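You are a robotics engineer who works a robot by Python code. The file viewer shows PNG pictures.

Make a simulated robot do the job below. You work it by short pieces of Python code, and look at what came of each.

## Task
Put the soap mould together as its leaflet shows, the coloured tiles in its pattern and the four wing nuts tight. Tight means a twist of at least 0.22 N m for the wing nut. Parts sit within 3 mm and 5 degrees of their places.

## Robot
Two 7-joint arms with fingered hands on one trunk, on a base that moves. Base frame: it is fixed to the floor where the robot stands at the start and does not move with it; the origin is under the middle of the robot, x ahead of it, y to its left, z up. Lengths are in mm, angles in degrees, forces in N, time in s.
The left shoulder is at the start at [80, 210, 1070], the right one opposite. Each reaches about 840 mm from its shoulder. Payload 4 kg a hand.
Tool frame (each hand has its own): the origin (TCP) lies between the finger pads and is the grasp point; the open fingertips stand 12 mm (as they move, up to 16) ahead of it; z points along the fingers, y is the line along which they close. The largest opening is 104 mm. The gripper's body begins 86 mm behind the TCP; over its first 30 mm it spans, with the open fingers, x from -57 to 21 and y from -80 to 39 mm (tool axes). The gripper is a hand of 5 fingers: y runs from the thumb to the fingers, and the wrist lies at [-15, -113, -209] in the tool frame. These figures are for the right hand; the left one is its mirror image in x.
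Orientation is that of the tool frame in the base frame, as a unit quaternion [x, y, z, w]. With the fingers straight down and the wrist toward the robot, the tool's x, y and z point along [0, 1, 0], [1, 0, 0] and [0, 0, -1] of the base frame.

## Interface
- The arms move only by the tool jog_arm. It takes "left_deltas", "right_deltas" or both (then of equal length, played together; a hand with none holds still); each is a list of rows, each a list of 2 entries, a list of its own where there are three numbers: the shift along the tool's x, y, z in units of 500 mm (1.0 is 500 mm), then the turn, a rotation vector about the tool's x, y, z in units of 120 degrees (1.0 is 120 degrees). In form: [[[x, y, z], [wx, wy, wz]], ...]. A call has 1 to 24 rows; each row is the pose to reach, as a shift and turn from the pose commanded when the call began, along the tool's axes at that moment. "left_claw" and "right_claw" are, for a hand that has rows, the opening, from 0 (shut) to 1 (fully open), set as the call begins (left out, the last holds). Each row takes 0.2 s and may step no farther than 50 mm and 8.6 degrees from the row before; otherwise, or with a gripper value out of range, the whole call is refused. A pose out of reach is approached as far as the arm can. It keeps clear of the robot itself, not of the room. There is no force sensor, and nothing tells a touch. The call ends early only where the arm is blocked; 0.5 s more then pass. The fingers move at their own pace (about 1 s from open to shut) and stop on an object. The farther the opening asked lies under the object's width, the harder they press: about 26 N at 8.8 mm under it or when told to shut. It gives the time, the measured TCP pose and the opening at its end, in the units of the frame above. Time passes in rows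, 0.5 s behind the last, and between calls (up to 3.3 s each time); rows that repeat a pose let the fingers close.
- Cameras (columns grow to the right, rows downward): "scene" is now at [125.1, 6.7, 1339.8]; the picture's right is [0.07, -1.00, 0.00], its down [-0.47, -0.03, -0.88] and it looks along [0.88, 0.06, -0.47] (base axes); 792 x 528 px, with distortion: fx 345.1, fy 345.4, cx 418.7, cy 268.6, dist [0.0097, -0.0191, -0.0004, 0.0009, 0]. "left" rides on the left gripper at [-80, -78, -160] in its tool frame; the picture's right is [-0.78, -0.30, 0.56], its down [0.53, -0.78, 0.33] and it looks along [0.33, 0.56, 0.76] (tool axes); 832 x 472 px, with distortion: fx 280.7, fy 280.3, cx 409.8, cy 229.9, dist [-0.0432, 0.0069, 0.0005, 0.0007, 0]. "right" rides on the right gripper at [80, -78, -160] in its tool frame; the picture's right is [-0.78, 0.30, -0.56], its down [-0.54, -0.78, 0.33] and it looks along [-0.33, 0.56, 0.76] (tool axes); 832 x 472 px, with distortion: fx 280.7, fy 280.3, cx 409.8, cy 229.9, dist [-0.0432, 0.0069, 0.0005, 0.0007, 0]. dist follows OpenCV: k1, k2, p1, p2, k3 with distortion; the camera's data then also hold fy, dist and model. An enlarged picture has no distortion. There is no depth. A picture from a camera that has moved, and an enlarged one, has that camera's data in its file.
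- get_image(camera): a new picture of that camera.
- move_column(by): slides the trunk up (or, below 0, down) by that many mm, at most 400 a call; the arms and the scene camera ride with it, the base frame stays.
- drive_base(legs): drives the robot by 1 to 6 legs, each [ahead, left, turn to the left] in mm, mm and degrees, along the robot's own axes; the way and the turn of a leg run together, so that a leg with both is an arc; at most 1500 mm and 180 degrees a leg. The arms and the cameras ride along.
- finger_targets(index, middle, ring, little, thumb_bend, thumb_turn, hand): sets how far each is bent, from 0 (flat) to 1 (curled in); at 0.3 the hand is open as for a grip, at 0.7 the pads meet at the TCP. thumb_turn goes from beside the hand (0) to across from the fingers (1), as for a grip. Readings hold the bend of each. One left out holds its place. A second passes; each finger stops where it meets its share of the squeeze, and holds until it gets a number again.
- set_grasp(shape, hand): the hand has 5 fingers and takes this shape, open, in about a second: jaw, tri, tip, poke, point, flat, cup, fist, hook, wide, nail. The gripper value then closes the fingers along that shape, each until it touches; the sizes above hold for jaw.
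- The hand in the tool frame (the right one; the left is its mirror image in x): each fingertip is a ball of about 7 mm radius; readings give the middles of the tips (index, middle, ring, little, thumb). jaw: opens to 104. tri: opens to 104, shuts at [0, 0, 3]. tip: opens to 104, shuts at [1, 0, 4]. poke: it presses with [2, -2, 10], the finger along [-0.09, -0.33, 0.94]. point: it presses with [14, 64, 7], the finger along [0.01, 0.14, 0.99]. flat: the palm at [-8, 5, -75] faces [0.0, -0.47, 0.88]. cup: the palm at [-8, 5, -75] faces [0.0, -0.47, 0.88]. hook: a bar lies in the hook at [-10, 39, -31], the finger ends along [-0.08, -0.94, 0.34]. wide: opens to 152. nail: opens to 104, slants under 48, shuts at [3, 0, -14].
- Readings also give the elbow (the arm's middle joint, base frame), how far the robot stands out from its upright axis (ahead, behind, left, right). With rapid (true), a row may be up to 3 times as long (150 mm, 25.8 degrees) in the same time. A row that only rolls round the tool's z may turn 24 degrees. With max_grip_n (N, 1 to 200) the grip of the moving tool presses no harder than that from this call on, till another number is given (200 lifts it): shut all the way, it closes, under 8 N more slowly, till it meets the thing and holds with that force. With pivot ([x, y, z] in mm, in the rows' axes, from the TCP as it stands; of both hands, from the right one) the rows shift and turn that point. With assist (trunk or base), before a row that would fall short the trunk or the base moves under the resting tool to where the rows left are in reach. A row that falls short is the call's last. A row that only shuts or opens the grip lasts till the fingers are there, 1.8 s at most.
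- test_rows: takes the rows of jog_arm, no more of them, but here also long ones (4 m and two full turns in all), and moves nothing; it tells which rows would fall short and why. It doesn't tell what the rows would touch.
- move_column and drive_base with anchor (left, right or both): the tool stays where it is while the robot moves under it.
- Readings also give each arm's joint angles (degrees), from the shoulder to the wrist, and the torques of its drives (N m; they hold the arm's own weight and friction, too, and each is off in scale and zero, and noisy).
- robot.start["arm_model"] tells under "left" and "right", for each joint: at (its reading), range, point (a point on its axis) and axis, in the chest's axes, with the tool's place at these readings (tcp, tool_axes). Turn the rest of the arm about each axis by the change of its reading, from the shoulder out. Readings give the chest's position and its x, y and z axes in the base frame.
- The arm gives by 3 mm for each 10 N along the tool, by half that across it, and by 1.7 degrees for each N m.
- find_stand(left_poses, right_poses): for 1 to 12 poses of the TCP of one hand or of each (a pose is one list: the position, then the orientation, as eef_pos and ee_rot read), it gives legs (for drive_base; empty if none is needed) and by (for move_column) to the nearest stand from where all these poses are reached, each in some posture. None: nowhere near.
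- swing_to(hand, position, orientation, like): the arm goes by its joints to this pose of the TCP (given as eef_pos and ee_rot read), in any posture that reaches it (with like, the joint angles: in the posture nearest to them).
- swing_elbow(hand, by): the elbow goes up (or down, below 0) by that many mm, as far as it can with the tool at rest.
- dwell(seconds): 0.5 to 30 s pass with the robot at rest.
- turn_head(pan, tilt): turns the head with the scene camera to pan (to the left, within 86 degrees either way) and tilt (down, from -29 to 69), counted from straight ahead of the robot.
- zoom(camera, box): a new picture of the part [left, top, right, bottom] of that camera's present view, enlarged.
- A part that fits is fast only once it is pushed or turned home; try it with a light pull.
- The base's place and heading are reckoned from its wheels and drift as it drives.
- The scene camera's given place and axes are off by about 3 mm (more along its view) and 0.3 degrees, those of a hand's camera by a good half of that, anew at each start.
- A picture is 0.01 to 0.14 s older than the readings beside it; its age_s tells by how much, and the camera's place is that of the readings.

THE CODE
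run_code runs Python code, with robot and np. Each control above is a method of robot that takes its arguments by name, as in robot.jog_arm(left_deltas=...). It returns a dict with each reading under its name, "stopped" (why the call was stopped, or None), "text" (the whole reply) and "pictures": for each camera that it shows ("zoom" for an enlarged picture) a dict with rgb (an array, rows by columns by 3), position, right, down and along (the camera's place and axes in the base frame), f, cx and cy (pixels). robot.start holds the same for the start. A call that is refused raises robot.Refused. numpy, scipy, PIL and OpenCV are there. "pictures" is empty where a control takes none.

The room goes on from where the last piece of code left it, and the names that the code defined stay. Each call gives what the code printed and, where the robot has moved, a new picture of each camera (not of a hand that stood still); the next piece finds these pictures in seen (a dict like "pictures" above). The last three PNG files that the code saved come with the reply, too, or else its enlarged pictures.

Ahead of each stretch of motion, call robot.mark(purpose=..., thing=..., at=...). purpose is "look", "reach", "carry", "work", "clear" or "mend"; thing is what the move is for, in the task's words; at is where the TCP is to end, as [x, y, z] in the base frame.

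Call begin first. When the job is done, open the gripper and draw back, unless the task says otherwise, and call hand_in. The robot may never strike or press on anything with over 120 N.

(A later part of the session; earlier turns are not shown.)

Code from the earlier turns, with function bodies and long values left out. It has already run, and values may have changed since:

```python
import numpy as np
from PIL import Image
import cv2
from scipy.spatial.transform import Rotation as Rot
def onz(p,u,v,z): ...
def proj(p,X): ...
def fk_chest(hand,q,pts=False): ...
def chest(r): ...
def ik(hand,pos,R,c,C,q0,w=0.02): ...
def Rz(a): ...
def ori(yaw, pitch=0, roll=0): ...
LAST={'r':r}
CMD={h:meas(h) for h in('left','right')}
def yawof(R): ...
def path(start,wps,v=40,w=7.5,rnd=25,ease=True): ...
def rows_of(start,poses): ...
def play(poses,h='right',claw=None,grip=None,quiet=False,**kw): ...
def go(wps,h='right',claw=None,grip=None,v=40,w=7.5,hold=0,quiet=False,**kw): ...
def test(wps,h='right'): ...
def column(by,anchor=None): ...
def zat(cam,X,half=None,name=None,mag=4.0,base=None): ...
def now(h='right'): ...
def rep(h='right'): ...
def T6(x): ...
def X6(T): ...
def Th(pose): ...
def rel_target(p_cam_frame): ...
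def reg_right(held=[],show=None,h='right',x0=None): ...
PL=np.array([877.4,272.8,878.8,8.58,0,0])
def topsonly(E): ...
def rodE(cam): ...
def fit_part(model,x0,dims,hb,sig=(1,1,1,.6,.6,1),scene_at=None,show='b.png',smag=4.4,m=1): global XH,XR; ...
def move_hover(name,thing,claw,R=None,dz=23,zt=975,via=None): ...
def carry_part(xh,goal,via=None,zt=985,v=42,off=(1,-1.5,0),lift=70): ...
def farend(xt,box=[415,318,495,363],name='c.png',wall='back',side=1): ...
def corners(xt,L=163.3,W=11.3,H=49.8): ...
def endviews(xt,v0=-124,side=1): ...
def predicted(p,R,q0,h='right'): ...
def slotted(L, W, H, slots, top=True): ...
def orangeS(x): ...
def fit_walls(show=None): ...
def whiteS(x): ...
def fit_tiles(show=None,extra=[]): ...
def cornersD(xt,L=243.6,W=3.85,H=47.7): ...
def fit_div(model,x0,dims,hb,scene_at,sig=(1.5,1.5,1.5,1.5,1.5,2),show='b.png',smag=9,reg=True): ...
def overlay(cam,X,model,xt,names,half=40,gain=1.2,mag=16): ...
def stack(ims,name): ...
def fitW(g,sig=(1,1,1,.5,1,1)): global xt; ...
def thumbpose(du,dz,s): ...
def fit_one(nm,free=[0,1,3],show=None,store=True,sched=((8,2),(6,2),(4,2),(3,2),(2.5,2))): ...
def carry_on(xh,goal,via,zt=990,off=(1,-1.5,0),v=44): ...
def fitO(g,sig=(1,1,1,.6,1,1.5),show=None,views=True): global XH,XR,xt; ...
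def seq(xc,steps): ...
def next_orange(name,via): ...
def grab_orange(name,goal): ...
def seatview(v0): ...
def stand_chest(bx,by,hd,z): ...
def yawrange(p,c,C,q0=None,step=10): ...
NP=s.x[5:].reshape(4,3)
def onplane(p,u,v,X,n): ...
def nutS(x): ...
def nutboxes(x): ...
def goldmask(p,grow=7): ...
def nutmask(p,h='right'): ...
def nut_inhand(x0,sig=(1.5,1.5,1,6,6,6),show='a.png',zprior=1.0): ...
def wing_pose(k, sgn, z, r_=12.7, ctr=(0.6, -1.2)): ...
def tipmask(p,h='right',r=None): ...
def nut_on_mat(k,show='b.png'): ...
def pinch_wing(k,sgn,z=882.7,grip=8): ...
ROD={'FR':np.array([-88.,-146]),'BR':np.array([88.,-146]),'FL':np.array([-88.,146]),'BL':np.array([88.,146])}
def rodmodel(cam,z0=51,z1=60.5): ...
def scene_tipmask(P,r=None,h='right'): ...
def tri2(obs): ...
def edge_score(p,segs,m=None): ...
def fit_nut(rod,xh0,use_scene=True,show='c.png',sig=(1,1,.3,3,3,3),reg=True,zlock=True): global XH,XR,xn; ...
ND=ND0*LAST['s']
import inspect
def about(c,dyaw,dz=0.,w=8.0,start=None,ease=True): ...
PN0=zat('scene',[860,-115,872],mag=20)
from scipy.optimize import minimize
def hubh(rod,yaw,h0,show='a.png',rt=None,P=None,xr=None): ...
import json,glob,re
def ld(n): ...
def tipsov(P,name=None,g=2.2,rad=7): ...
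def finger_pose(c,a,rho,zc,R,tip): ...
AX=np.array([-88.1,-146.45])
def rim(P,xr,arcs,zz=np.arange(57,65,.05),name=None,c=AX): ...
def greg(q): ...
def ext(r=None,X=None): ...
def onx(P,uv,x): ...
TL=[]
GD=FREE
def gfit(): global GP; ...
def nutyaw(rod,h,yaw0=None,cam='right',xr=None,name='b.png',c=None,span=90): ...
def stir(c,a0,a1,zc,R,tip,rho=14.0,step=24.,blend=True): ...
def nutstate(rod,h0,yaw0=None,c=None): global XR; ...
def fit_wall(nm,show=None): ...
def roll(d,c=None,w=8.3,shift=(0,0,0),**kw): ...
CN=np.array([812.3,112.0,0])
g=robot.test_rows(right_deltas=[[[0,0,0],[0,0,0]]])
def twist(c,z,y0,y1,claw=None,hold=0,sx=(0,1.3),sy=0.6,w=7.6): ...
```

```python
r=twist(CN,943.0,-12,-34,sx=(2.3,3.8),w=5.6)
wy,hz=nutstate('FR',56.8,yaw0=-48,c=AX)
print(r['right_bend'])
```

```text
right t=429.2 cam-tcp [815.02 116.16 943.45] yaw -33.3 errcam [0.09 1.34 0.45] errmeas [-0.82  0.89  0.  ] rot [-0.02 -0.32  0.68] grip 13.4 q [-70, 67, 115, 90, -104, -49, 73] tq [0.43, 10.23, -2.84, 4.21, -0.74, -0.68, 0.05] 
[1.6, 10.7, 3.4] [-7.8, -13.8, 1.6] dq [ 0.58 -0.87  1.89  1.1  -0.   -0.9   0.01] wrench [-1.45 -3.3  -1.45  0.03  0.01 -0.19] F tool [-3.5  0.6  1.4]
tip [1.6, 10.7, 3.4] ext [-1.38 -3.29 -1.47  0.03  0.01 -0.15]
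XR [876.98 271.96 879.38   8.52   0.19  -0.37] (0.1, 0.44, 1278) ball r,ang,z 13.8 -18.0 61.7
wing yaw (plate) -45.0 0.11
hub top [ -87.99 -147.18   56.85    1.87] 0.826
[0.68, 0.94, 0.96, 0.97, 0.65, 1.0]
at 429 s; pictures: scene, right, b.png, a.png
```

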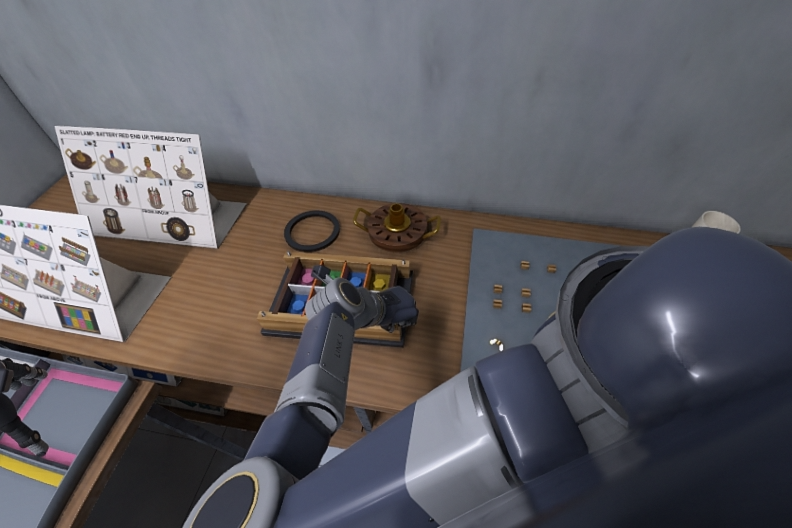

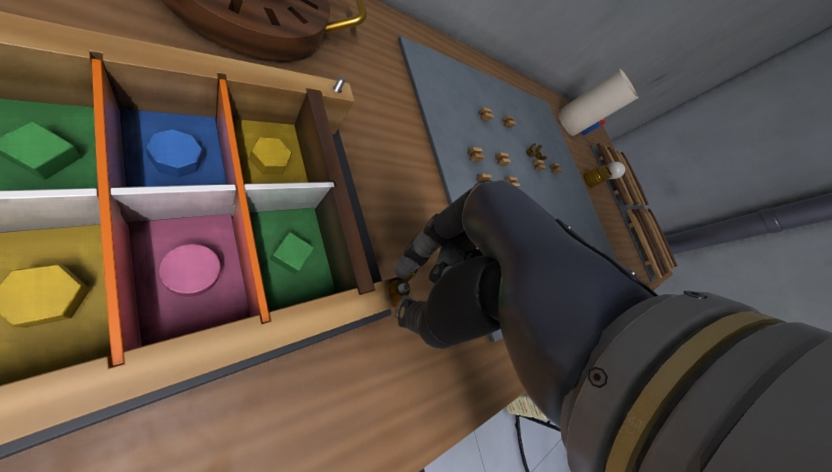

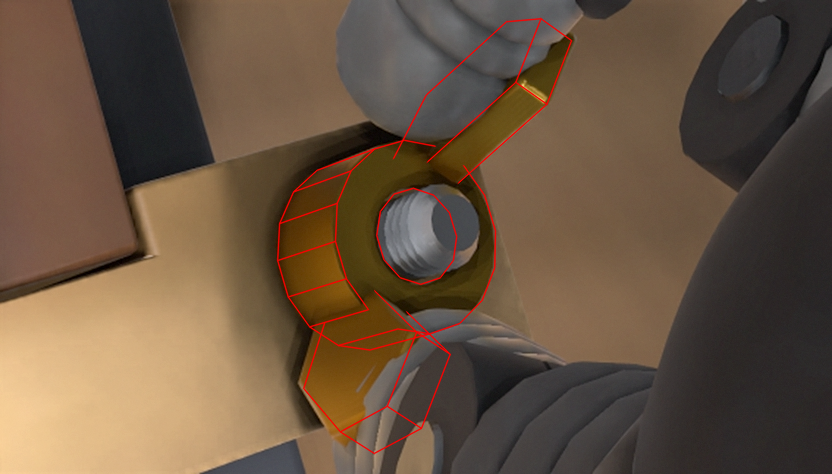

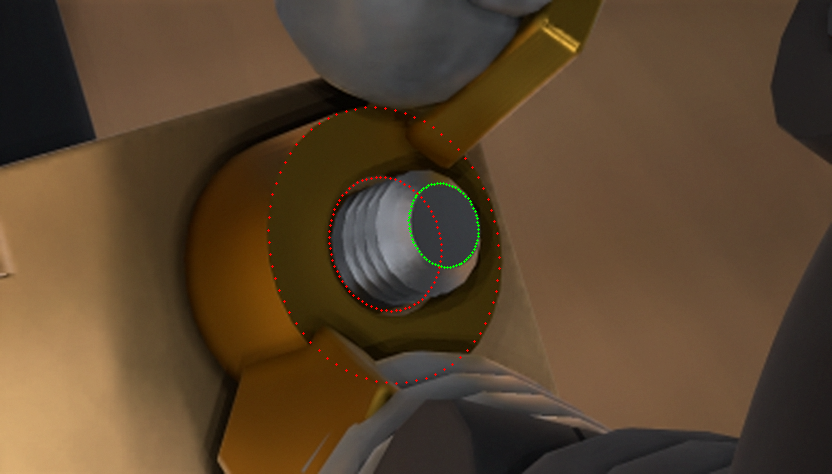

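```python
rs=[LAST['r']]
for i in range(3):
    r=robot.dwell(seconds=0.5); LAST['r']=r; rs.append(r)
for r in rs: print(r['time'],r['right_joint torques'],r['right_fingertips'][4],r['right_eef_pos'],ext(r,X=np.r_[CN[:2],940])[1])
```

```text
429.2 [0.43, 10.23, -2.84, 4.21, -0.74, -0.68, 0.05] [-7.8, -13.8, 1.6] [814.1, 115.7, 943.0] [-1.45 -3.3  -1.45  0.03  0.01 -0.19]
429.7 [0.24, 10.15, -2.86, 3.79, -0.82, -0.78, 0.11] [-7.8, -13.8, 1.6] [814.2, 115.7, 943.0] [-1.81 -2.95 -1.65 -0.   -0.01 -0.26]
430.2 [0.37, 10.39, -2.84, 4.05, -0.81, -0.88, 0.03] [-7.8, -12.7, 2.0] [814.3, 115.7, 943.2] [-2.37 -3.4  -0.88  0.01  0.01 -0.2 ]
430.7 [-0.16, 9.91, -2.82, 3.82, -0.79, -0.8, 0.08] [-7.8, -12.7, 2.0] [814.4, 115.6, 943.0] [-2.09 -3.05 -1.58  0.01 -0.01 -0.21]
at 431 s; pictures: scene
```

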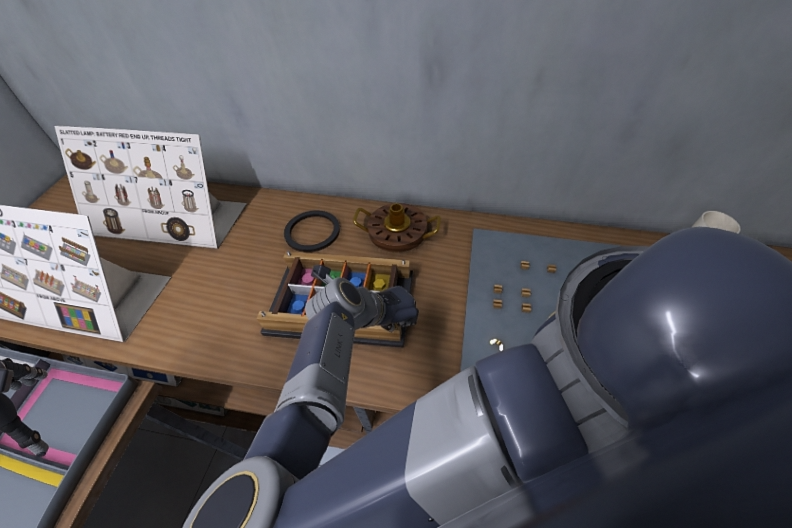

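```python
def avg(n=2,c=None):
    rs=[LAST['r']]
    for i in range(n): LAST['r']=robot.dwell(seconds=0.5); rs.append(LAST['r'])
    W=np.array([ext(r,X=np.r_[(CN if c is None else c)[:2],940])[1] for r in rs]); R=CMD['right'][1]
    print('Tz',W[:,5],'mean',W[:,5].mean().round(3),'F tool',(R.T@W[:,:3].mean(0)).round(1),'J7',[r['right_joint torques'][6] for r in rs]); return W.mean(0)
r=twist(CN,942.8,-34,-64,sx=(3.8,6.0),w=6.1)
_=avg(2)
wy,hz=nutstate('FR',56.8,yaw0=-65,c=AX)
```

```text
right t=432.2 cam-tcp [816.9  114.87 944.31] yaw -63.4 errcam [-1.06  0.78  1.51] errmeas [-0.66  0.81  0.7 ] rot [-0.2  -0.25  0.6 ] grip 10.2 q [-58, 68, 110, 77, -112, -69, 102] tq [0.29, 11.99, -4.86, 2.45, -0.67, -0.06, 0.33] 
[2.3, 9.2, 3.4] [-11.6, -12.6, 1.4] dq [ 0.44 -0.62 -0.2   0.03  0.24  0.13  0.29] wrench [ 1.3   0.53 -1.42 -0.    0.   -0.31] F tool [1.4 0.1 1.4]
Tz [-0.31 -0.28 -0.27] mean -0.287 F tool [2.1 0.3 1.6] J7 [0.33, 0.34, 0.34]
tip [2.3, 9.2, 3.4] ext [ 2.85  0.44 -2.15 -0.01  0.01 -0.29]
XR [876.93 273.09 881.23   8.5    0.96  -0.37] (0.07, 0.34, 1193) ball r,ang,z 13.1 -37.0 62.9
wing yaw (plate) -64.0 0.11
hub top [ -88.79 -146.98   56.38    2.05] 0.767
at 433 s; pictures: scene, right, b.png, a.png
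```

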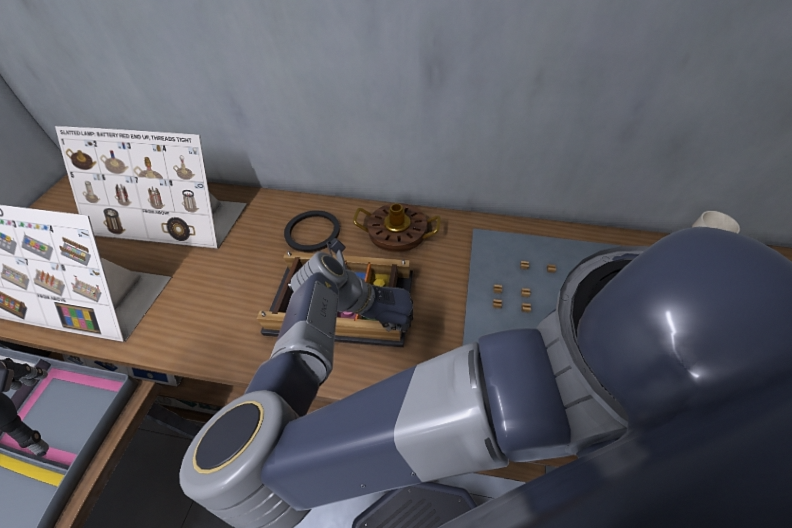

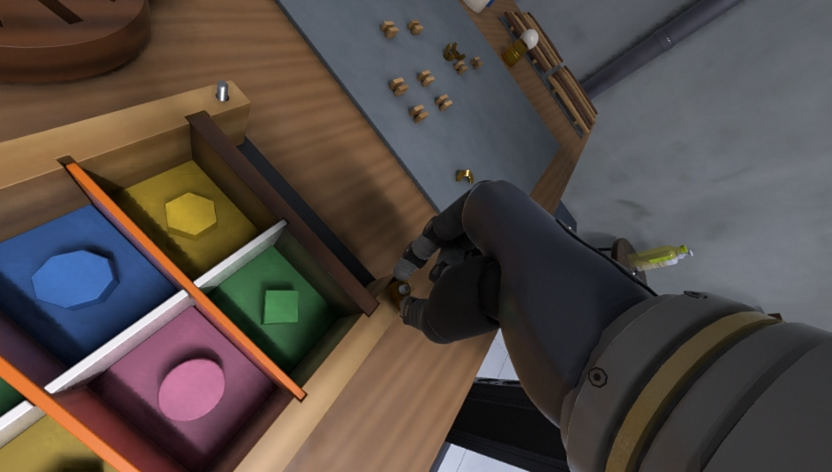

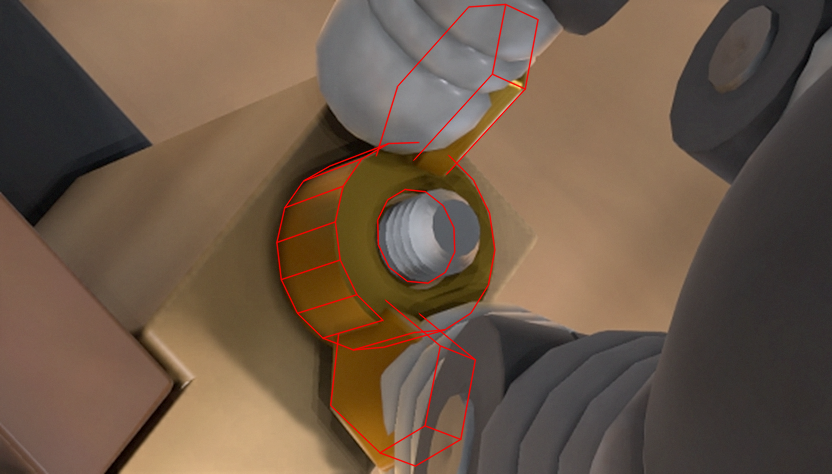

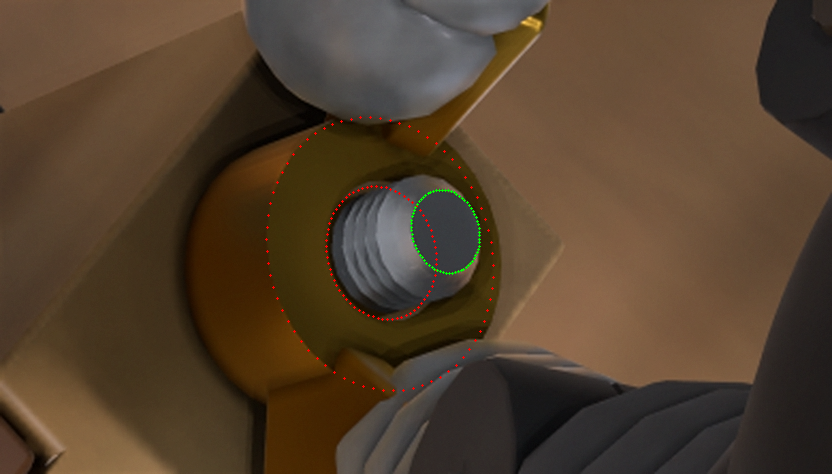

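```python
r=twist(CN,942.6,-64,-80,sx=(6.0,6.3),w=5.4)
_=avg(1)
wy,hz=nutstate('FR',56.7,yaw0=-76,c=AX)
```

```text
right t=434.5 cam-tcp [818.2  113.65 943.03] yaw -79.1 errcam [-0.41  1.15  0.43] errmeas [-0.31  0.4   0.1 ] rot [-0.   -0.24  0.92] grip 6.4 q [-51, 69, 109, 71, -112, -78, 114] tq [0.56, 12.99, -3.93, 3.0, -0.67, -0.44, 0.45] 
[2.4, 9.3, 2.6] [-16.2, -11.0, 1.1] dq [ 0.71 -0.36  0.55  0.96  0.23 -0.09  0.41] wrench [ 0.83 -0.81 -1.48  0.04  0.   -0.49] F tool [0.7 0.9 1.5]
Tz [-0.49 -0.54] mean -0.515 F tool [0.7 1.  1.6] J7 [0.45, 0.5]
tip [2.4, 9.3, 2.6] ext [ 0.95 -0.91 -1.79  0.01 -0.01 -0.54]
XR [876.62 273.2  879.46   8.5    0.71  -0.36] (0.05, 0.45, 992) ball r,ang,z 14.9 -48.0 63.5
wing yaw (plate) -68.0 0.14
hub top [ -89.14 -146.98   56.82    2.23] 0.755
at 435 s; pictures: scene, right, b.png, a.png
```

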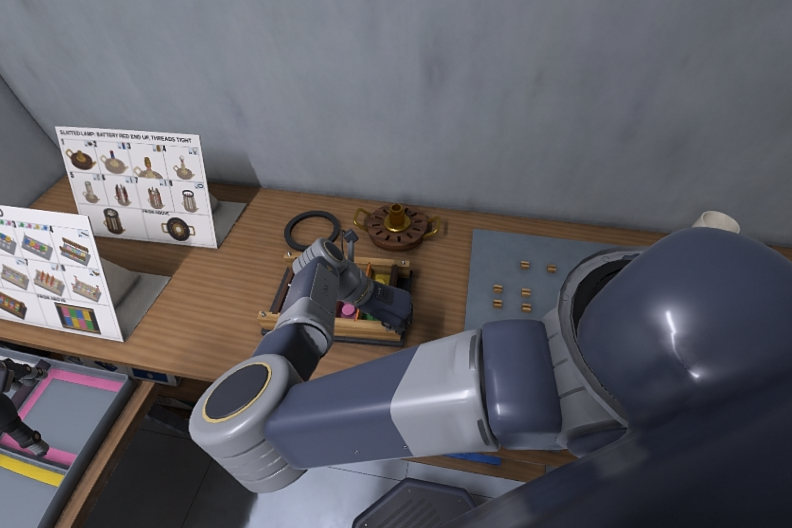

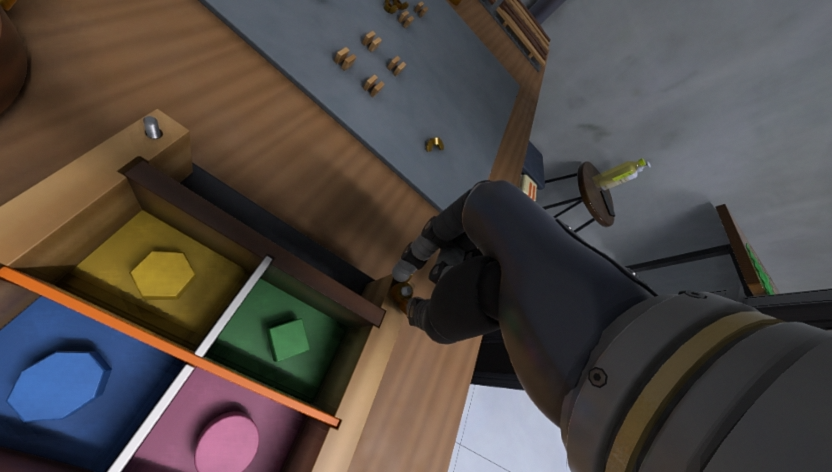

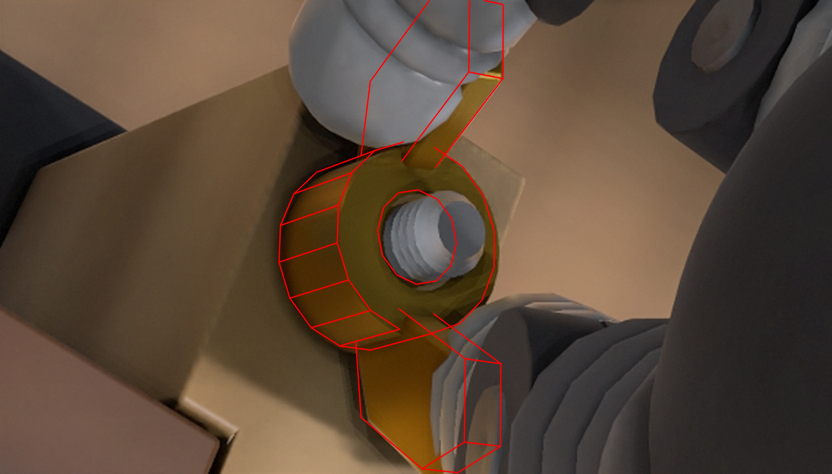

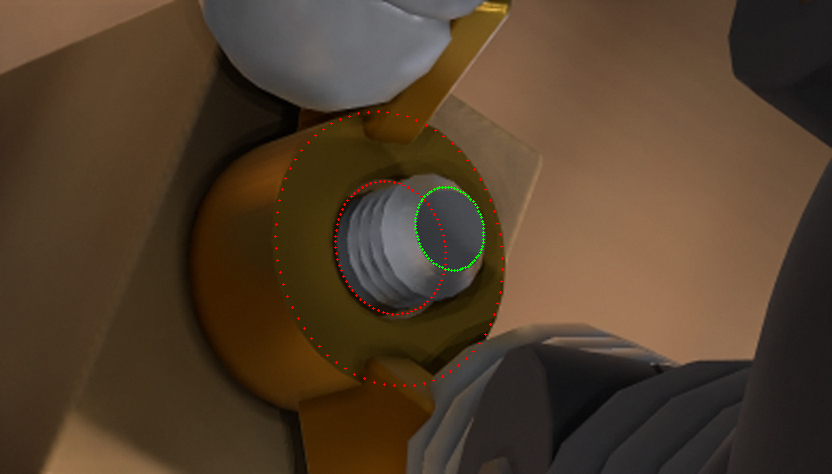

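```python
def unwind(c,z,y,sx,up=45,back=42,more=0):
    ps=[]
    for s in np.linspace(0,1,6)[1:]:
        R=ori(y+back*s); ps.append((np.r_[c[:2],z]+R@np.array([sx*(1-s),.6,0]),R))
    p,R=ps[-1]
    return ps+path((p,R),[(p+[0,0,20],ori(y+back+8),12),(p+[0,0,up],ori(y+back+8+more),25)],ease=False)
ps=unwind(CN,942.8,-80,6.3,up=70,more=16)
robot.mark(purpose='clear',thing='first wing nut',at=ps[-1][0].round(1).tolist())
r=play(ps); print(r['right_fingertips'],ext()); GD.append((np.array(r['right_joint angles']),np.array(r['right_joint torques'])))
XR,e=reg_right([]); print(XR,e)
wy=nutyaw('FR',58.1,-66,c=AX,span=40)
print(r['text'])
```

```text
right t=437.4 cam-tcp [ 813.53  112.8  1014.35] yaw -13.9 errcam [0.75 1.17 1.55] errmeas [-0.17  0.47  2.5 ] rot [-0.18  0.06  0.1 ] grip 12.6 q [-73, 79, 116, 107, -94, -37, 38] tq [-0.26, 10.1, -4.59, 2.41, -0.49, 0.48, 0.11] 
[[0.9, 13.0, 4.3], [-8.0, -3.4, -46.7], [-25.4, -7.4, -54.7], [-35.9, -7.2, -62.2], [-0.7, -14.0, 3.1]] (array([-0.11, -0.64,  0.25, -0.08, -0.04, -0.12,  0.07]), array([ 0.26, -0.1 , -1.18, -0.01, -0.01, -0.09]))
[878.24 273.28 879.07   8.62   0.29  -0.3 ] (0.19, 0.35, 1153)
wing yaw (plate) -65.0 0.53
time: 437.4
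left_eef_pos: [469.8, 517.9, 1118.7]
left_ee_rot: [0.348, 0.938, -0.001, 0.0]
left_grip_width: 103.6
left_shape: jaw
left_bend: [0.3, 0.3, 0.3, 0.3, 0.3, 0.97]
left_fingertips: [[-6.3, 58.2, 3.2], [10.9, 58.5, 4.0], [27.7, 60.5, 0.5], [42.5, 57.0, -18.7], [0.5, -59.0, 1.2]]
left_joint angles: [63.6, 45.5, -58.3, 105.5, 37.5, -87.3, 12.6]
left_joint torques: [-0.04, 8.21, 2.05, 2.75, -0.13, 0.76, 0.14]
left_elbow: [173.4, 313.7, 1155.0]
right_eef_pos: [812.6, 112.1, 1015.3]
right_ee_rot: [0.788, 0.615, -0.001, 0.001]
right_grip_width: 12.6
right_shape: tip
right_bend: [0.64, 0.93, 0.95, 0.96, 0.65, 1.0]
right_fingertips: [[0.9, 13.0, 4.3], [-8.0, -3.4, -46.7], [-25.4, -7.4, -54.7], [-35.9, -7.2, -62.2], [-0.7, -14.0, 3.1]]
right_joint angles: [-73.1, 79.1, 115.6, 107.3, -94.1, -37.2, 37.6]
right_joint torques: [-0.26, 10.1, -4.59, 2.41, -0.49, 0.48, 0.11]
right_elbow: [417.3, 96.4, 1322.7]
right joints allow a turn about the tool's z of: [150.0, -10.0]
trunk travel left (down, up): [-745.0, 95.0]
robot x, y, heading: [377.3, -69.2, 49.3]
stands out: [580.0, 270.0, 474.0, 289.0]
chest position: [377.6, -64.7, 1370.5]
chest axes: [[0.6523, 0.7579, -0.0021], [-0.7579, 0.6523, -0.0014], [0.0003, 0.0025, 1.0]]
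head pan, tilt: [-35.1, 52.1]
at 437 s; pictures: scene, right, b.png
```

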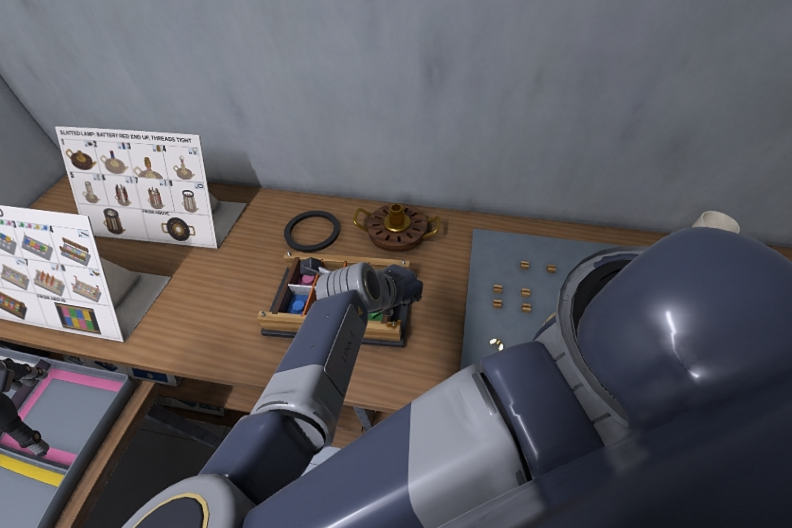

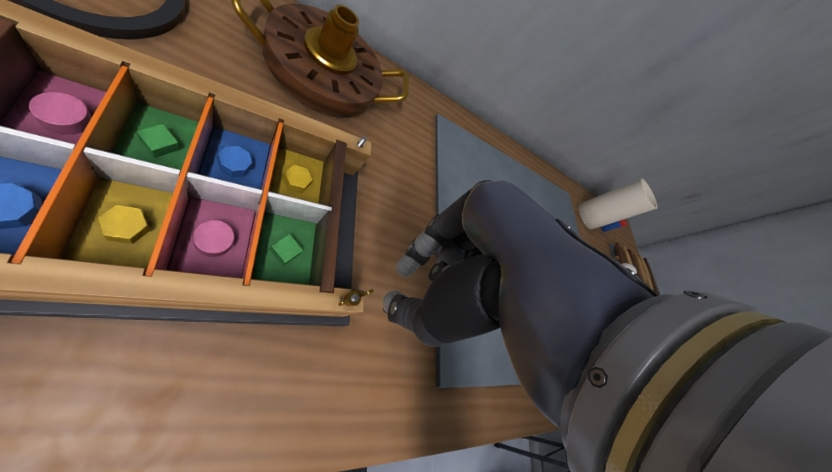

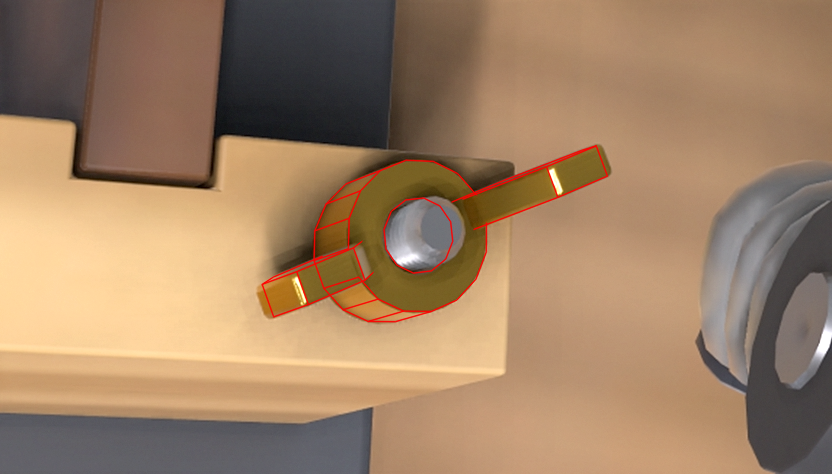

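```python
P=zat('scene',[860,-115,872],mag=20)
# earlier hand-camera frames that saw the fallen nut
fs=sorted(glob.glob('pics/*_right.json'),key=lambda s:int(re.match(r'pics/(\d+)',s).group(1))); seenpos=[]; ims=[]; HV=[]
for f in fs:
    n=int(re.match(r'pics/(\d+)',f).group(1))
    if n<1900: continue
    d=json.load(open(f))
    if any(np.linalg.norm(np.array(d['position'])-s)<15 for s in seenpos): continue
    d['rgb']=np.array(Image.open(f.replace('.json','.png')).convert('RGB')); u,v=proj(d,[860,-115,872])[0]; seenpos.append(np.array(d['position']))
    if 30<u<800 and 30<v<440:
        c=d['rgb'][int(v)-25:int(v)+25,int(u)-25:int(u)+25]; ims.append(cv2.resize(c,(250,250),interpolation=cv2.INTER_CUBIC)); HV.append((n,d)); print(n,np.round(d['position']),round(u),round(v))
while len(ims)%4: ims.append(ims[0]*0)
Image.fromarray(np.clip(np.vstack([np.hstack(ims[i:i+4]) for i in range(0,len(ims),4)])*1.6,0,255).astype(np.uint8)).save('a.png')
Image.fromarray(P['rgb']).save('b.png')
```

```text
1952 [ 887.  203. 1094.] 361 121
2043 [ 766.  216. 1104.] 519 281
2068 [ 898.  185. 1103.] 386 109
2081 [ 920.  131. 1103.] 280 76
2092 [ 922.   93. 1104.] 191 78
2114 [ 719.  177. 1104.] 528 392
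2142 [ 793.  226. 1103.] 506 245
2157 [ 853.  221. 1104.] 461 173
2181 [ 757.  210. 1174.] 481 306
at 437 s; pictures: a.png, b.png
```

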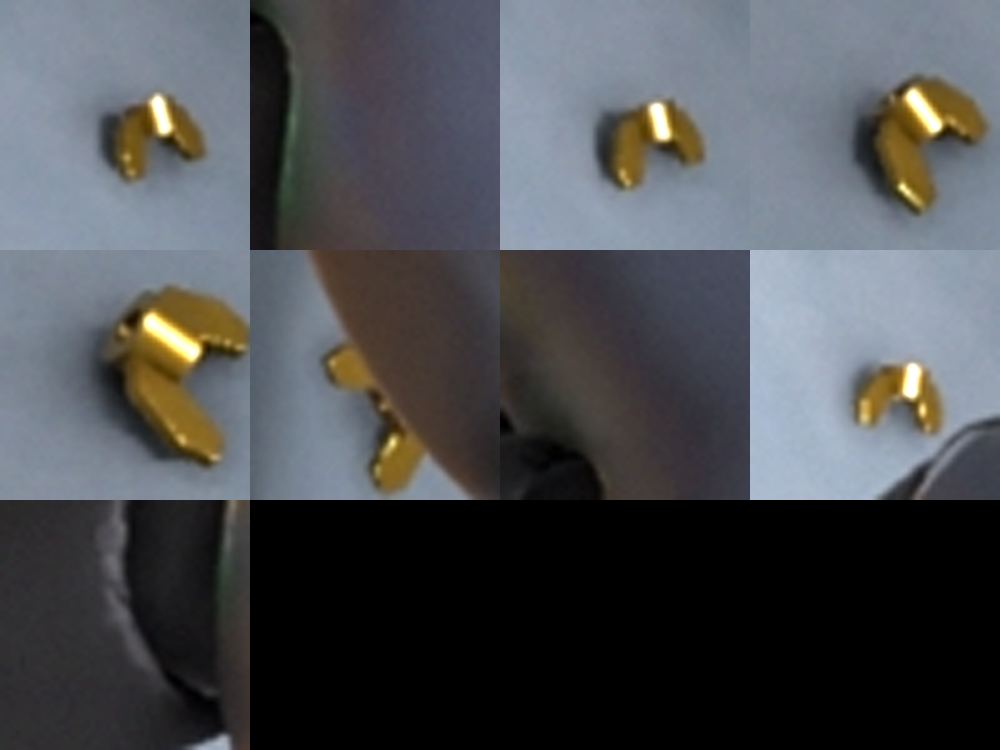

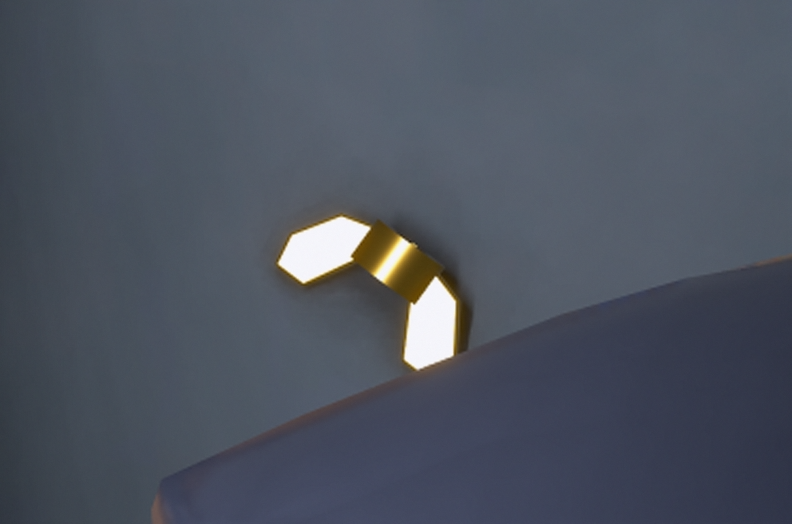

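```python
def nutparts():
    rh,hh,ro,t,r0,r1,z1,r2,z2,r3,z3,r4,z4=ND; th=np.radians(np.arange(0,360,15))
    out=[np.array([[rh*np.cos(a),rh*np.sin(a),z] for a in th for z in(0,-hh)])]
    for s in(1,-1): out.append(np.array([[s*a,y,b] for a,b in[(r0,0),(r1,z1),(r2,z2),(r3,z3),(r4,z4),(5.3,z4-1.3)] for y in(-t/2,t/2)]))
    return out
NPARTS=nutparts()
def gold(im):
    a=im.astype(float); return np.clip(((a[...,0]-a[...,2])/(a.sum(-1)+20)+.02)/.16,0,1)+(a.min(-1)>225)
def silview(d,X,half,up):
    u,v=proj(d,X)[0]; u0,v0=int(u)-half,int(v)-half; m=np.clip(gold(d['rgb'][v0:v0+2*half,u0:u0+2*half]),0,1).astype(np.float32)
    return dict(d=d,u0=u0,v0=v0,up=up,m=cv2.resize(m,None,fx=up,fy=up,interpolation=cv2.INTER_LINEAR))
def silren(V,T,sh=(0,0)):
    im=np.zeros(V['m'].shape,np.uint8)
    for Q in NPARTS:
        a=(proj(V['d'],Q@T[:3,:3].T+T[:3,3])-[V['u0'],V['v0']]+.5+np.array(sh))*V['up']-.5
        cv2.fillConvexPoly(im,cv2.convexHull(np.round(a*16).astype(np.int32)),255,cv2.LINE_AA,4)
    return im/255.
def Tside(x):  # hub-top centre, heading of the axis, elevation of the axis, spin
    T=np.eye(4); T[:3,:3]=Rz(x[3])@Rot.from_euler('y',90-x[4],degrees=True).as_matrix()@Rz(90+x[5]); T[:3,3]=x[:3]; return T
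X0=np.array([860,-115,872.])
VS=[silview(PN0,[853,-112,872],125,1)]+[silview(d,X0+[-4,2,0],24,4) for n,d in HV if n in(1952,2081,2092,2157)]
def cost(x):
    T=Tside(x); c=0
    for i,V in enumerate(VS):
        R_=silren(V,T); m=V['m']; cm=lambda A:np.array([(A.sum(0)*np.arange(A.shape[1])).sum(),(A.sum(1)*np.arange(A.shape[0])).sum()])/max(A.sum(),1)
        sh=(cm(m)-cm(R_))/V['up']; R_=silren(V,T,sh); dist=np.linalg.norm(np.array(V['d']['position'])-x[:3])
        c+=((R_-m)**2).sum()/m.sum()*(2 if i==0 else 1)+.002*((sh*dist/V['d']['f'])**2).sum()
    return c
best=[]
for e0 in(-28,0,20):
    x=np.r_[858,-114,873,160,e0,0.]; s=minimize(cost,x,method='Nelder-Mead',options=dict(initial_simplex=np.vstack([x,x+np.diag([3,3,3,8,10,10])]),maxfev=900,xatol=.05,fatol=1e-4)); best.append(s); print(s.x.round(1),round(s.fun,3))
N0=min(best,key=lambda s:s.fun).x; T=Tside(N0); print([ (Q@T[:3,:3].T+T[:3,3])[:,2].min().round(1) for Q in NPARTS])
Image.fromarray(np.hstack([cv2.resize((np.dstack([V['m'],silren(V,T),0*V['m']])*255).astype(np.uint8),(220,220)) for V in VS])).save('a.png')
```

```text
[ 853.  -112.   877.6  151.6  -29.2    0.1] 0.49
[ 853.1 -113.   876.8  151.4  -29.6   -0.1] 0.489
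[ 853.  -112.8  877.1  151.5  -29.3    0.1] 0.488
[np.float64(871.2), np.float64(871.7), np.float64(871.6)]
at 437 s; pictures: a.png
```

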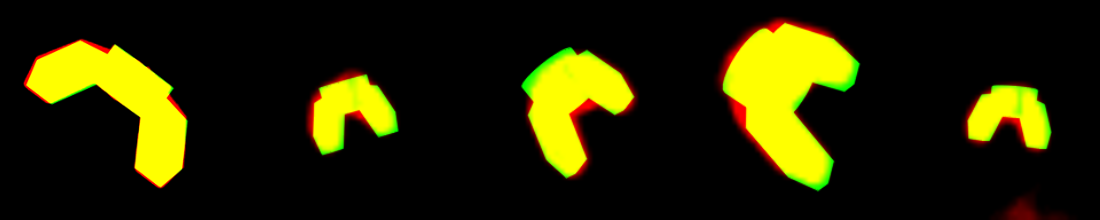

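```python
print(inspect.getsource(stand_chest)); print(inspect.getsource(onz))
S=json.load(open('pics/1990_scene.json')); S['rgb']=np.array(Image.open('pics/1990_scene.png').convert('RGB'))
Image.fromarray(cv2.resize(np.clip(S['rgb'][300:,:600]*1.5,0,255).astype(np.uint8),None,fx=2,fy=2,interpolation=cv2.INTER_CUBIC)).save('a.png')
for uv in[(20,345),(130,366),(300,397),(460,425)]: print(uv,onz(S,uv,864))
for uv in[(128,378),(90,440),(45,520)]: print('side table',uv,[onz(S,uv,z).round() for z in(700,750,800)])
for uv in[(250,462),(378,455),(410,478),(460,490),(365,510)]: print('floor',uv,[onz(S,uv,z).round() for z in(0,150,250)])
print(LAST['r']['stands out'],robot.start.get('stands out'))
```

```text
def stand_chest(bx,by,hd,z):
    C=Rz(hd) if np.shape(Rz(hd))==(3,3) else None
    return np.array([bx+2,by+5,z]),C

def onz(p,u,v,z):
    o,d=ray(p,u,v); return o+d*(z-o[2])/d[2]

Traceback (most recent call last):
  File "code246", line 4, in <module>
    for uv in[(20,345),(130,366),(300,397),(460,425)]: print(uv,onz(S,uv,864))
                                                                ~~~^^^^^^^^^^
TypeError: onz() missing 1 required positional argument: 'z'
at 437 s; pictures: a.png
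```

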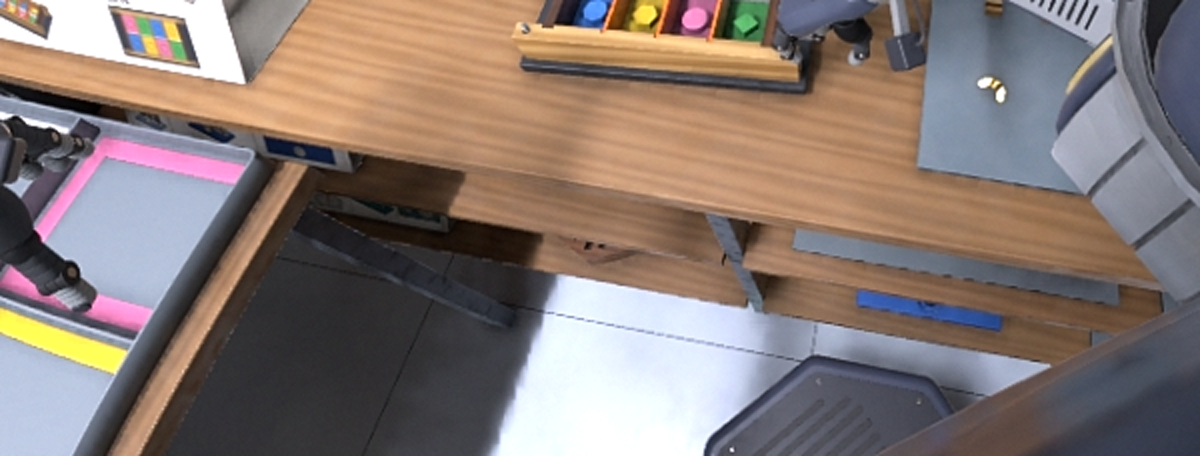

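```python
f=lambda u,v,z:onz(S,u/2,v/2+300,z).round()
print('table edge',[f(u,v,864) for u,v in[(100,88),(350,138),(700,194),(1000,250)]])
print('low shelf front',[[f(u,v,z) for z in(0,80,150)] for u,v in[(460,255),(760,312),(1080,362)]])
print('side table leg',f(510,322,0),[f(305,215,z) for z in(700,800)],'edge',[f(310,168,z) for z in(750,800,850)],[f(140,455,z) for z in(750,800,850)])
print('base',[[f(u,v,z) for z in(150,200,250)] for u,v in[(812,356),(930,382),(706,448)]])
print(LAST['r']['stands out'],robot.start.get('stands out'))
```

```text
table edge [array([597., 904., 864.]), array([623., 571., 864.]), array([662., 172., 864.]), array([ 684., -140.,  864.])]
low shelf front [[array([633., 860.,   0.]), array([625., 816.,  80.]), array([618., 777., 150.])], [array([689., 195.,   0.]), array([678., 184.,  80.]), array([669., 174., 150.])], [array([ 761., -450.,    0.]), array([ 747., -429.,   80.]), array([ 734., -411.,  150.])]]
side table leg [544. 687.   0.] [array([554., 692., 700.]), array([545., 613., 800.])] edge [array([600., 686., 750.]), array([592., 644., 800.]), array([585., 603., 850.])] [array([294., 662., 750.]), array([305., 622., 800.]), array([315., 582., 850.])]
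base [[array([624.,  61., 150.]), array([619.,  58., 200.]), array([614.,  55., 250.])], [array([ 637., -153.,  150.]), array([ 632., -149.,  200.]), array([ 626., -144.,  250.])], [array([449., 199., 150.]), array([450., 191., 200.]), array([451., 184., 250.])]]
[580.0, 270.0, 474.0, 289.0] [631.0, 270.0, 513.0, 417.0]
at 437 s; pictures: none, as the robot has not moved
```

```python
RW={k:PL[:2]+Rz(PL[3])[:2,:2]@np.array(v) for k,v in ROD.items()}
for bx,by,z in[(377,-69,1370),(372,60,1270),(368,110,1270),(368,110,1200),(362,160,1250)]:
    c,C=stand_chest(bx,by,49.3,z)
    print((bx,by,z),{k:yawrange(np.r_[RW[k],945],c,C) for k in('BR','FL','BL')},'n3',yawrange(np.r_[NP[3,:2],883],c,C),'n2',yawrange(np.r_[NP[2,:2],883],c,C),'n0',yawrange(np.array([853,-113,883]),c,C))
```

```text
(377, -69, 1370) {'BR': [-84, 136], 'FL': [2, 132], 'BL': [58, 58]} n3 [-120, 70] n2 [-127, 73] n0 [-194, 206]
(372, 60, 1270) {'BR': [-169, 211], 'FL': [-114, 246], 'BL': [-39, 131]} n3 [-123, 47] n2 [-130, 60] n0 [-220, 60]
(368, 110, 1270) {'BR': [-176, 214], 'FL': [-127, 263], 'BL': [-63, 137]} n3 [-117, 23] n2 [-124, 36] n0 [-229, 51]
(368, 110, 1200) {'BR': [-176, 214], 'FL': [-127, 263], 'BL': [-63, 147]} n3 [-117, 33] n2 [-124, 46] n0 [-229, 31]
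(362, 160, 1250) {'BR': [-182, 208], 'FL': [-142, 258], 'BL': [-87, 163]} n3 [-100, 10] n2 [-108, 22] n0 [-236, 44]
at 437 s; pictures: none, as the robot has not moved
```

```python
c,C=stand_chest(377,-69,49.3,1255)
print({k:yawrange(np.r_[RW[k],945],c,C) for k in('BR','FL','BL')},'n3',yawrange(np.r_[NP[3,:2],883],c,C),'n2',yawrange(np.r_[NP[2,:2],883],c,C))
p3,R3,y3=wing_pose(3,1,1022); print(p3,y3)
wps=[(p3,R3)]; test(wps)
c,C=chest(LAST['r']); q=np.array(LAST['r']['right_joint angles'])
for p,R in path(CMD['right'],wps)[1::2]:
    q,e=ik('right',p,R,c,C,q,w=.1); _,_,Pj,_=fk_chest('right',q,True); print(round(yawof(R)),q.round(),round(e,1),(Pj@C.T+c)[[3,5]].round().tolist())
res=gfit(); print(res.std(0).round(3))
```

```text
{'BR': [-104, 166], 'FL': [-18, 142], 'BL': [18, 78]} n3 [-150, 90] n2 [-157, 103]
[1036.4  -314.36 1022.  ] -83.4807327652795
every row is in reach
right fingertips at the last pose, as now bent (base frame): [[1038.0, -326.0, 1017.0], [1028.0, -312.0, 1068.0], [1010.0, -310.0, 1076.0], [999.0, -310.0, 1083.0], [1034.0, -300.0, 1018.0]]
-22 [-66.  78. 117. 110. -90. -37.  34.] 0.1 [[444.0, 115.0, 1318.0], [728.0, 91.0, 1223.0]]
-33 [-55.  76. 116. 112. -84. -38.  29.] 0.1 [[496.0, 136.0, 1308.0], [770.0, 45.0, 1224.0]]
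-44 [-42.  74. 114. 111. -81. -40.  25.] 0.1 [[564.0, 147.0, 1297.0], [816.0, -2.0, 1226.0]]
-54 [-26.  73. 110. 107. -82. -42.  25.] 0.1 [[641.0, 140.0, 1287.0], [864.0, -52.0, 1227.0]]
-65 [-10.  71. 105.  99. -87. -45.  30.] 0.1 [[716.0, 113.0, 1280.0], [916.0, -105.0, 1229.0]]
-76 [  6.  71.  99.  87. -94. -49.  40.] 0.1 [[779.0, 67.0, 1274.0], [970.0, -162.0, 1230.0]]
-83 [ 17.  70.  95.  76. -99. -53.  48.] 0.1 [[816.0, 24.0, 1272.0], [1008.0, -203.0, 1231.0]]
[0.23 0.33 0.17 0.2  0.06 0.06 0.04]
at 437 s; pictures: scene
```

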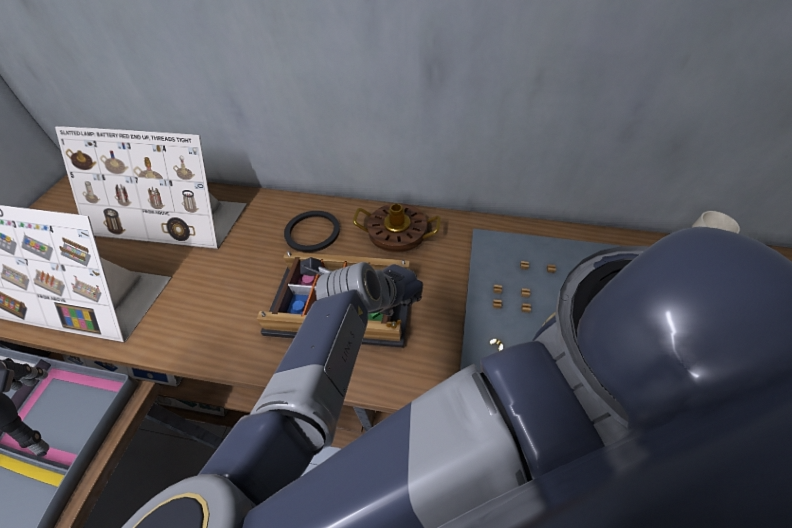

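```python
robot.mark(purpose='reach',thing='second wing nut',at=[1036.4,-314.4,882.7])
r=go(wps,claw=0.135,v=42,w=8); GD.append((np.array(r['right_joint angles']),np.array(r['right_joint torques'])))
r=column(-115); rep('right'); GD.append((np.array(r['right_joint angles']),np.array(r['right_joint torques'])))
print(r['chest position'],r['right_fingertips'],r['right_elbow'])
x=nut_on_mat(3)
```

```text
right t=440.4 cam-tcp [1036.46 -314.12 1021.33] yaw -83.6 errcam [ 0.05  0.24 -0.67] errmeas [ 0.1   0.66 -0.3 ] rot [-0.27  0.1  -0.1 ] grip 14.4 q [16, 70, 95, 77, -99, -53, 48] tq [-0.43, 13.16, -5.6, 2.52, -0.66, 0.41, 0.08] 
right t=442.3 cam-tcp [1035.69 -312.23  907.54] yaw -83.5 errcam [-0.71  2.13  0.54] errmeas [-1.5   3.16  1.1 ] rot [0.03 0.15 0.02] grip 14.4 q [16, 71, 95, 78, -99, -53, 48] tq [0.13, 13.0, -5.24, 2.22, -0.51, 0.53, 0.08] 
[379.6, -65.8, 1254.8] [[0.8, 13.7, 3.9], [-8.0, -3.4, -46.7], [-25.4, -7.4, -54.7], [-35.9, -7.2, -62.2], [0.1, -15.1, 3.0]] [819.4, 26.2, 1156.1]
nut 3 [1049.39 -310.53  874.7     6.25   -0.      0.  ] 0.33 0.8 157
at 442 s; pictures: scene, right, left, b.png
```

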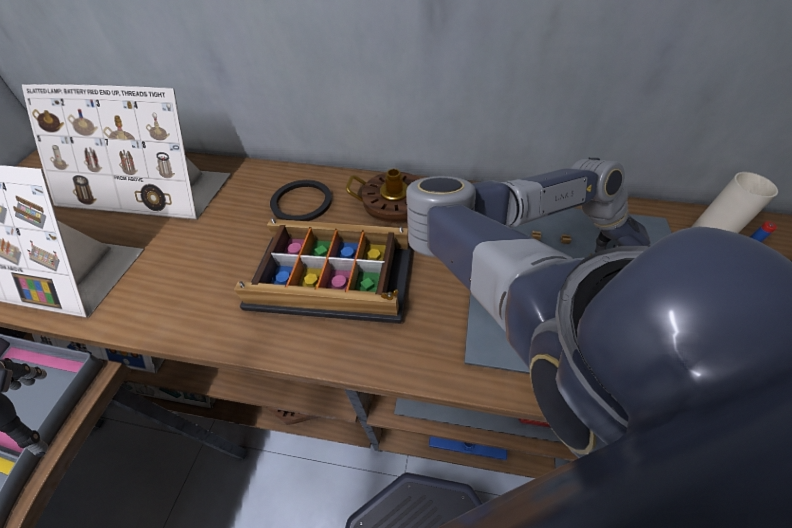

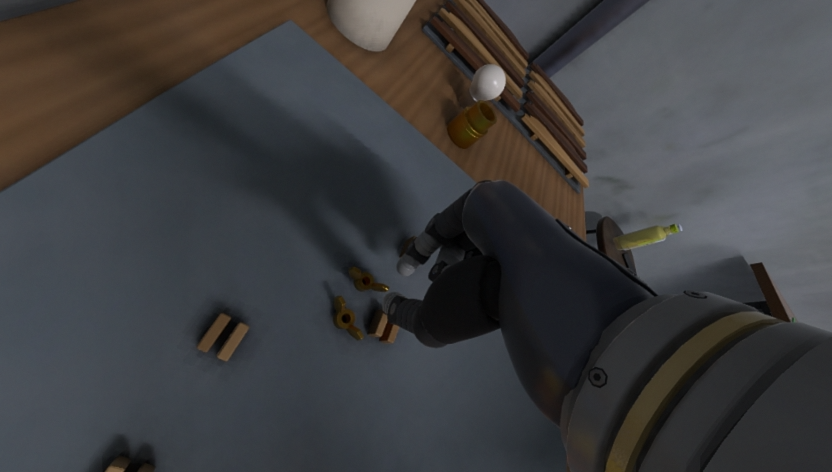

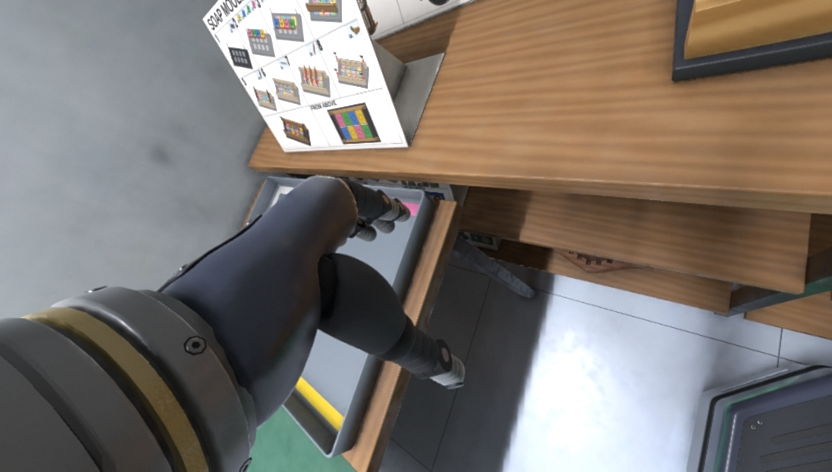

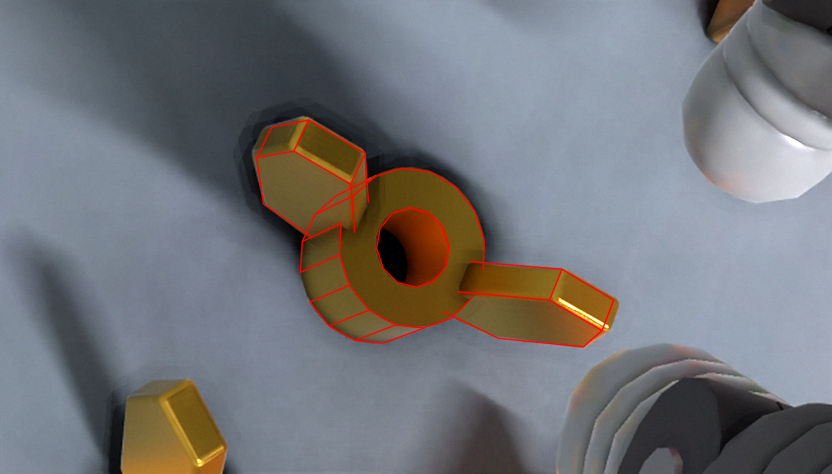

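```python
p,R,yaw=wing_pose(3,1,882.7,12.6,(0.3,-1.3))
P=zat('right',[1032,-298,875],mag=5); im=(np.clip(P['rgb']/255.*2.4,0,1)*255).astype(np.uint8).copy()
th=np.radians(np.arange(0,360,6))
for t,rr in(([0.1,-15.1,3],8.5),([0.8,13.7,3.9],7.5)):
    X=p+R@np.array(t)
    for a in proj(P,np.c_[X[0]+rr*np.cos(th),X[1]+rr*np.sin(th),877+0*th]): cv2.circle(im,(int(a[0]),int(a[1])),1,(0,255,0),-1)
Image.fromarray(im).save('a.png')
```

```text
at 442 s; pictures: a.png
```

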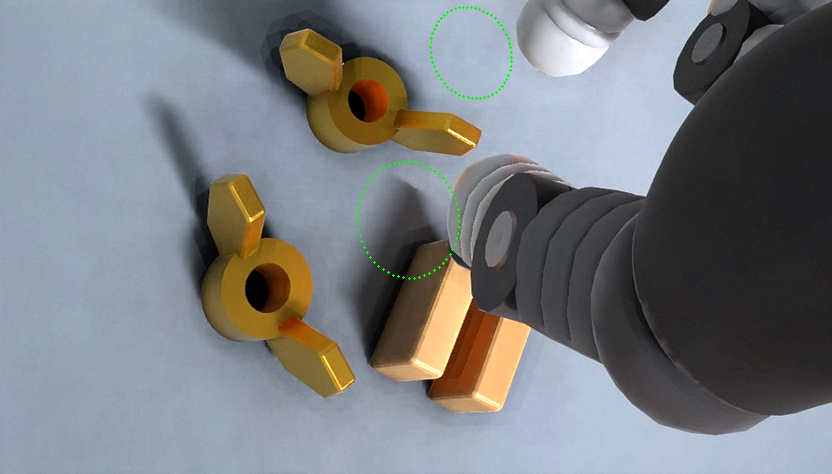

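```python
def pinch_wing(k,sgn,z=882.7,grip=8,claw=None):
    nut_on_mat(k); p,R,yaw=wing_pose(k,sgn,z,12.6,(0.3,-1.0)); p=rel_target(p)
    r=go([(np.r_[p[:2],p[2]+16],R,8),(np.r_[p[:2],p[2]+4],R,9),(p,R,4)],claw=claw)
    print('before closing',X6(np.linalg.inv(Th(now()))@T6(np.r_[NP[k,:2],874.7,NP[k,2],0,0])),ext()[1])
    r=play([CMD['right']],claw=0,grip=grip); print(r['right_fingertips'],r['right_grip_width'],ext()[1])
    return nut_inhand([-1.3,12.9,874.7-now()[0][2],90,0,0])
XH=pinch_wing(3,1,claw=0.10)
```

```text
nut 3 [1049.39 -310.54  874.7     6.24   -0.      0.  ] 0.33 0.83 161
right t=444.5 cam-tcp [1035.82 -314.49  882.57] yaw -83.5 errcam [-1.57  0.57  0.41] errmeas [-0.59  1.66  1.44] rot [-0.11  0.16  0.28] grip 8.4 q [17, 68, 96, 75, -98, -52, 50] tq [-0.21, 13.62, -4.81, 3.0, -0.69, 0.13, -0.04] 
before closing [-2.4  13.95 -7.82 89.72  0.1  -0.17] [-1.66  0.81  0.57  0.02 -0.02  0.03]
right t=445.4 cam-tcp [1035.27 -314.44  882.41] yaw -83.5 errcam [-2.12  0.62  0.25] errmeas [-1.09  1.76  1.34] rot [-0.11  0.2   0.25] grip 0.1 q [17, 68, 96, 75, -98, -52, 50] tq [-0.03, 12.96, -5.13, 2.99, -0.7, 0.38, 0.02] 
[[2.3, 5.6, 4.4], [-8.1, -4.1, -49.1], [-23.3, -6.5, -57.7], [-36.4, -7.7, -64.5], [2.1, -8.2, 2.3]] 0.1 [-0.68 -0.4  -0.17  0.01 -0.02  0.  ]
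nut in hand [-2.14 14.29 -5.03 91.64  3.93  0.24] 0.23 0.4 65
at 445 s; pictures: scene, right, b.png, a.png
```

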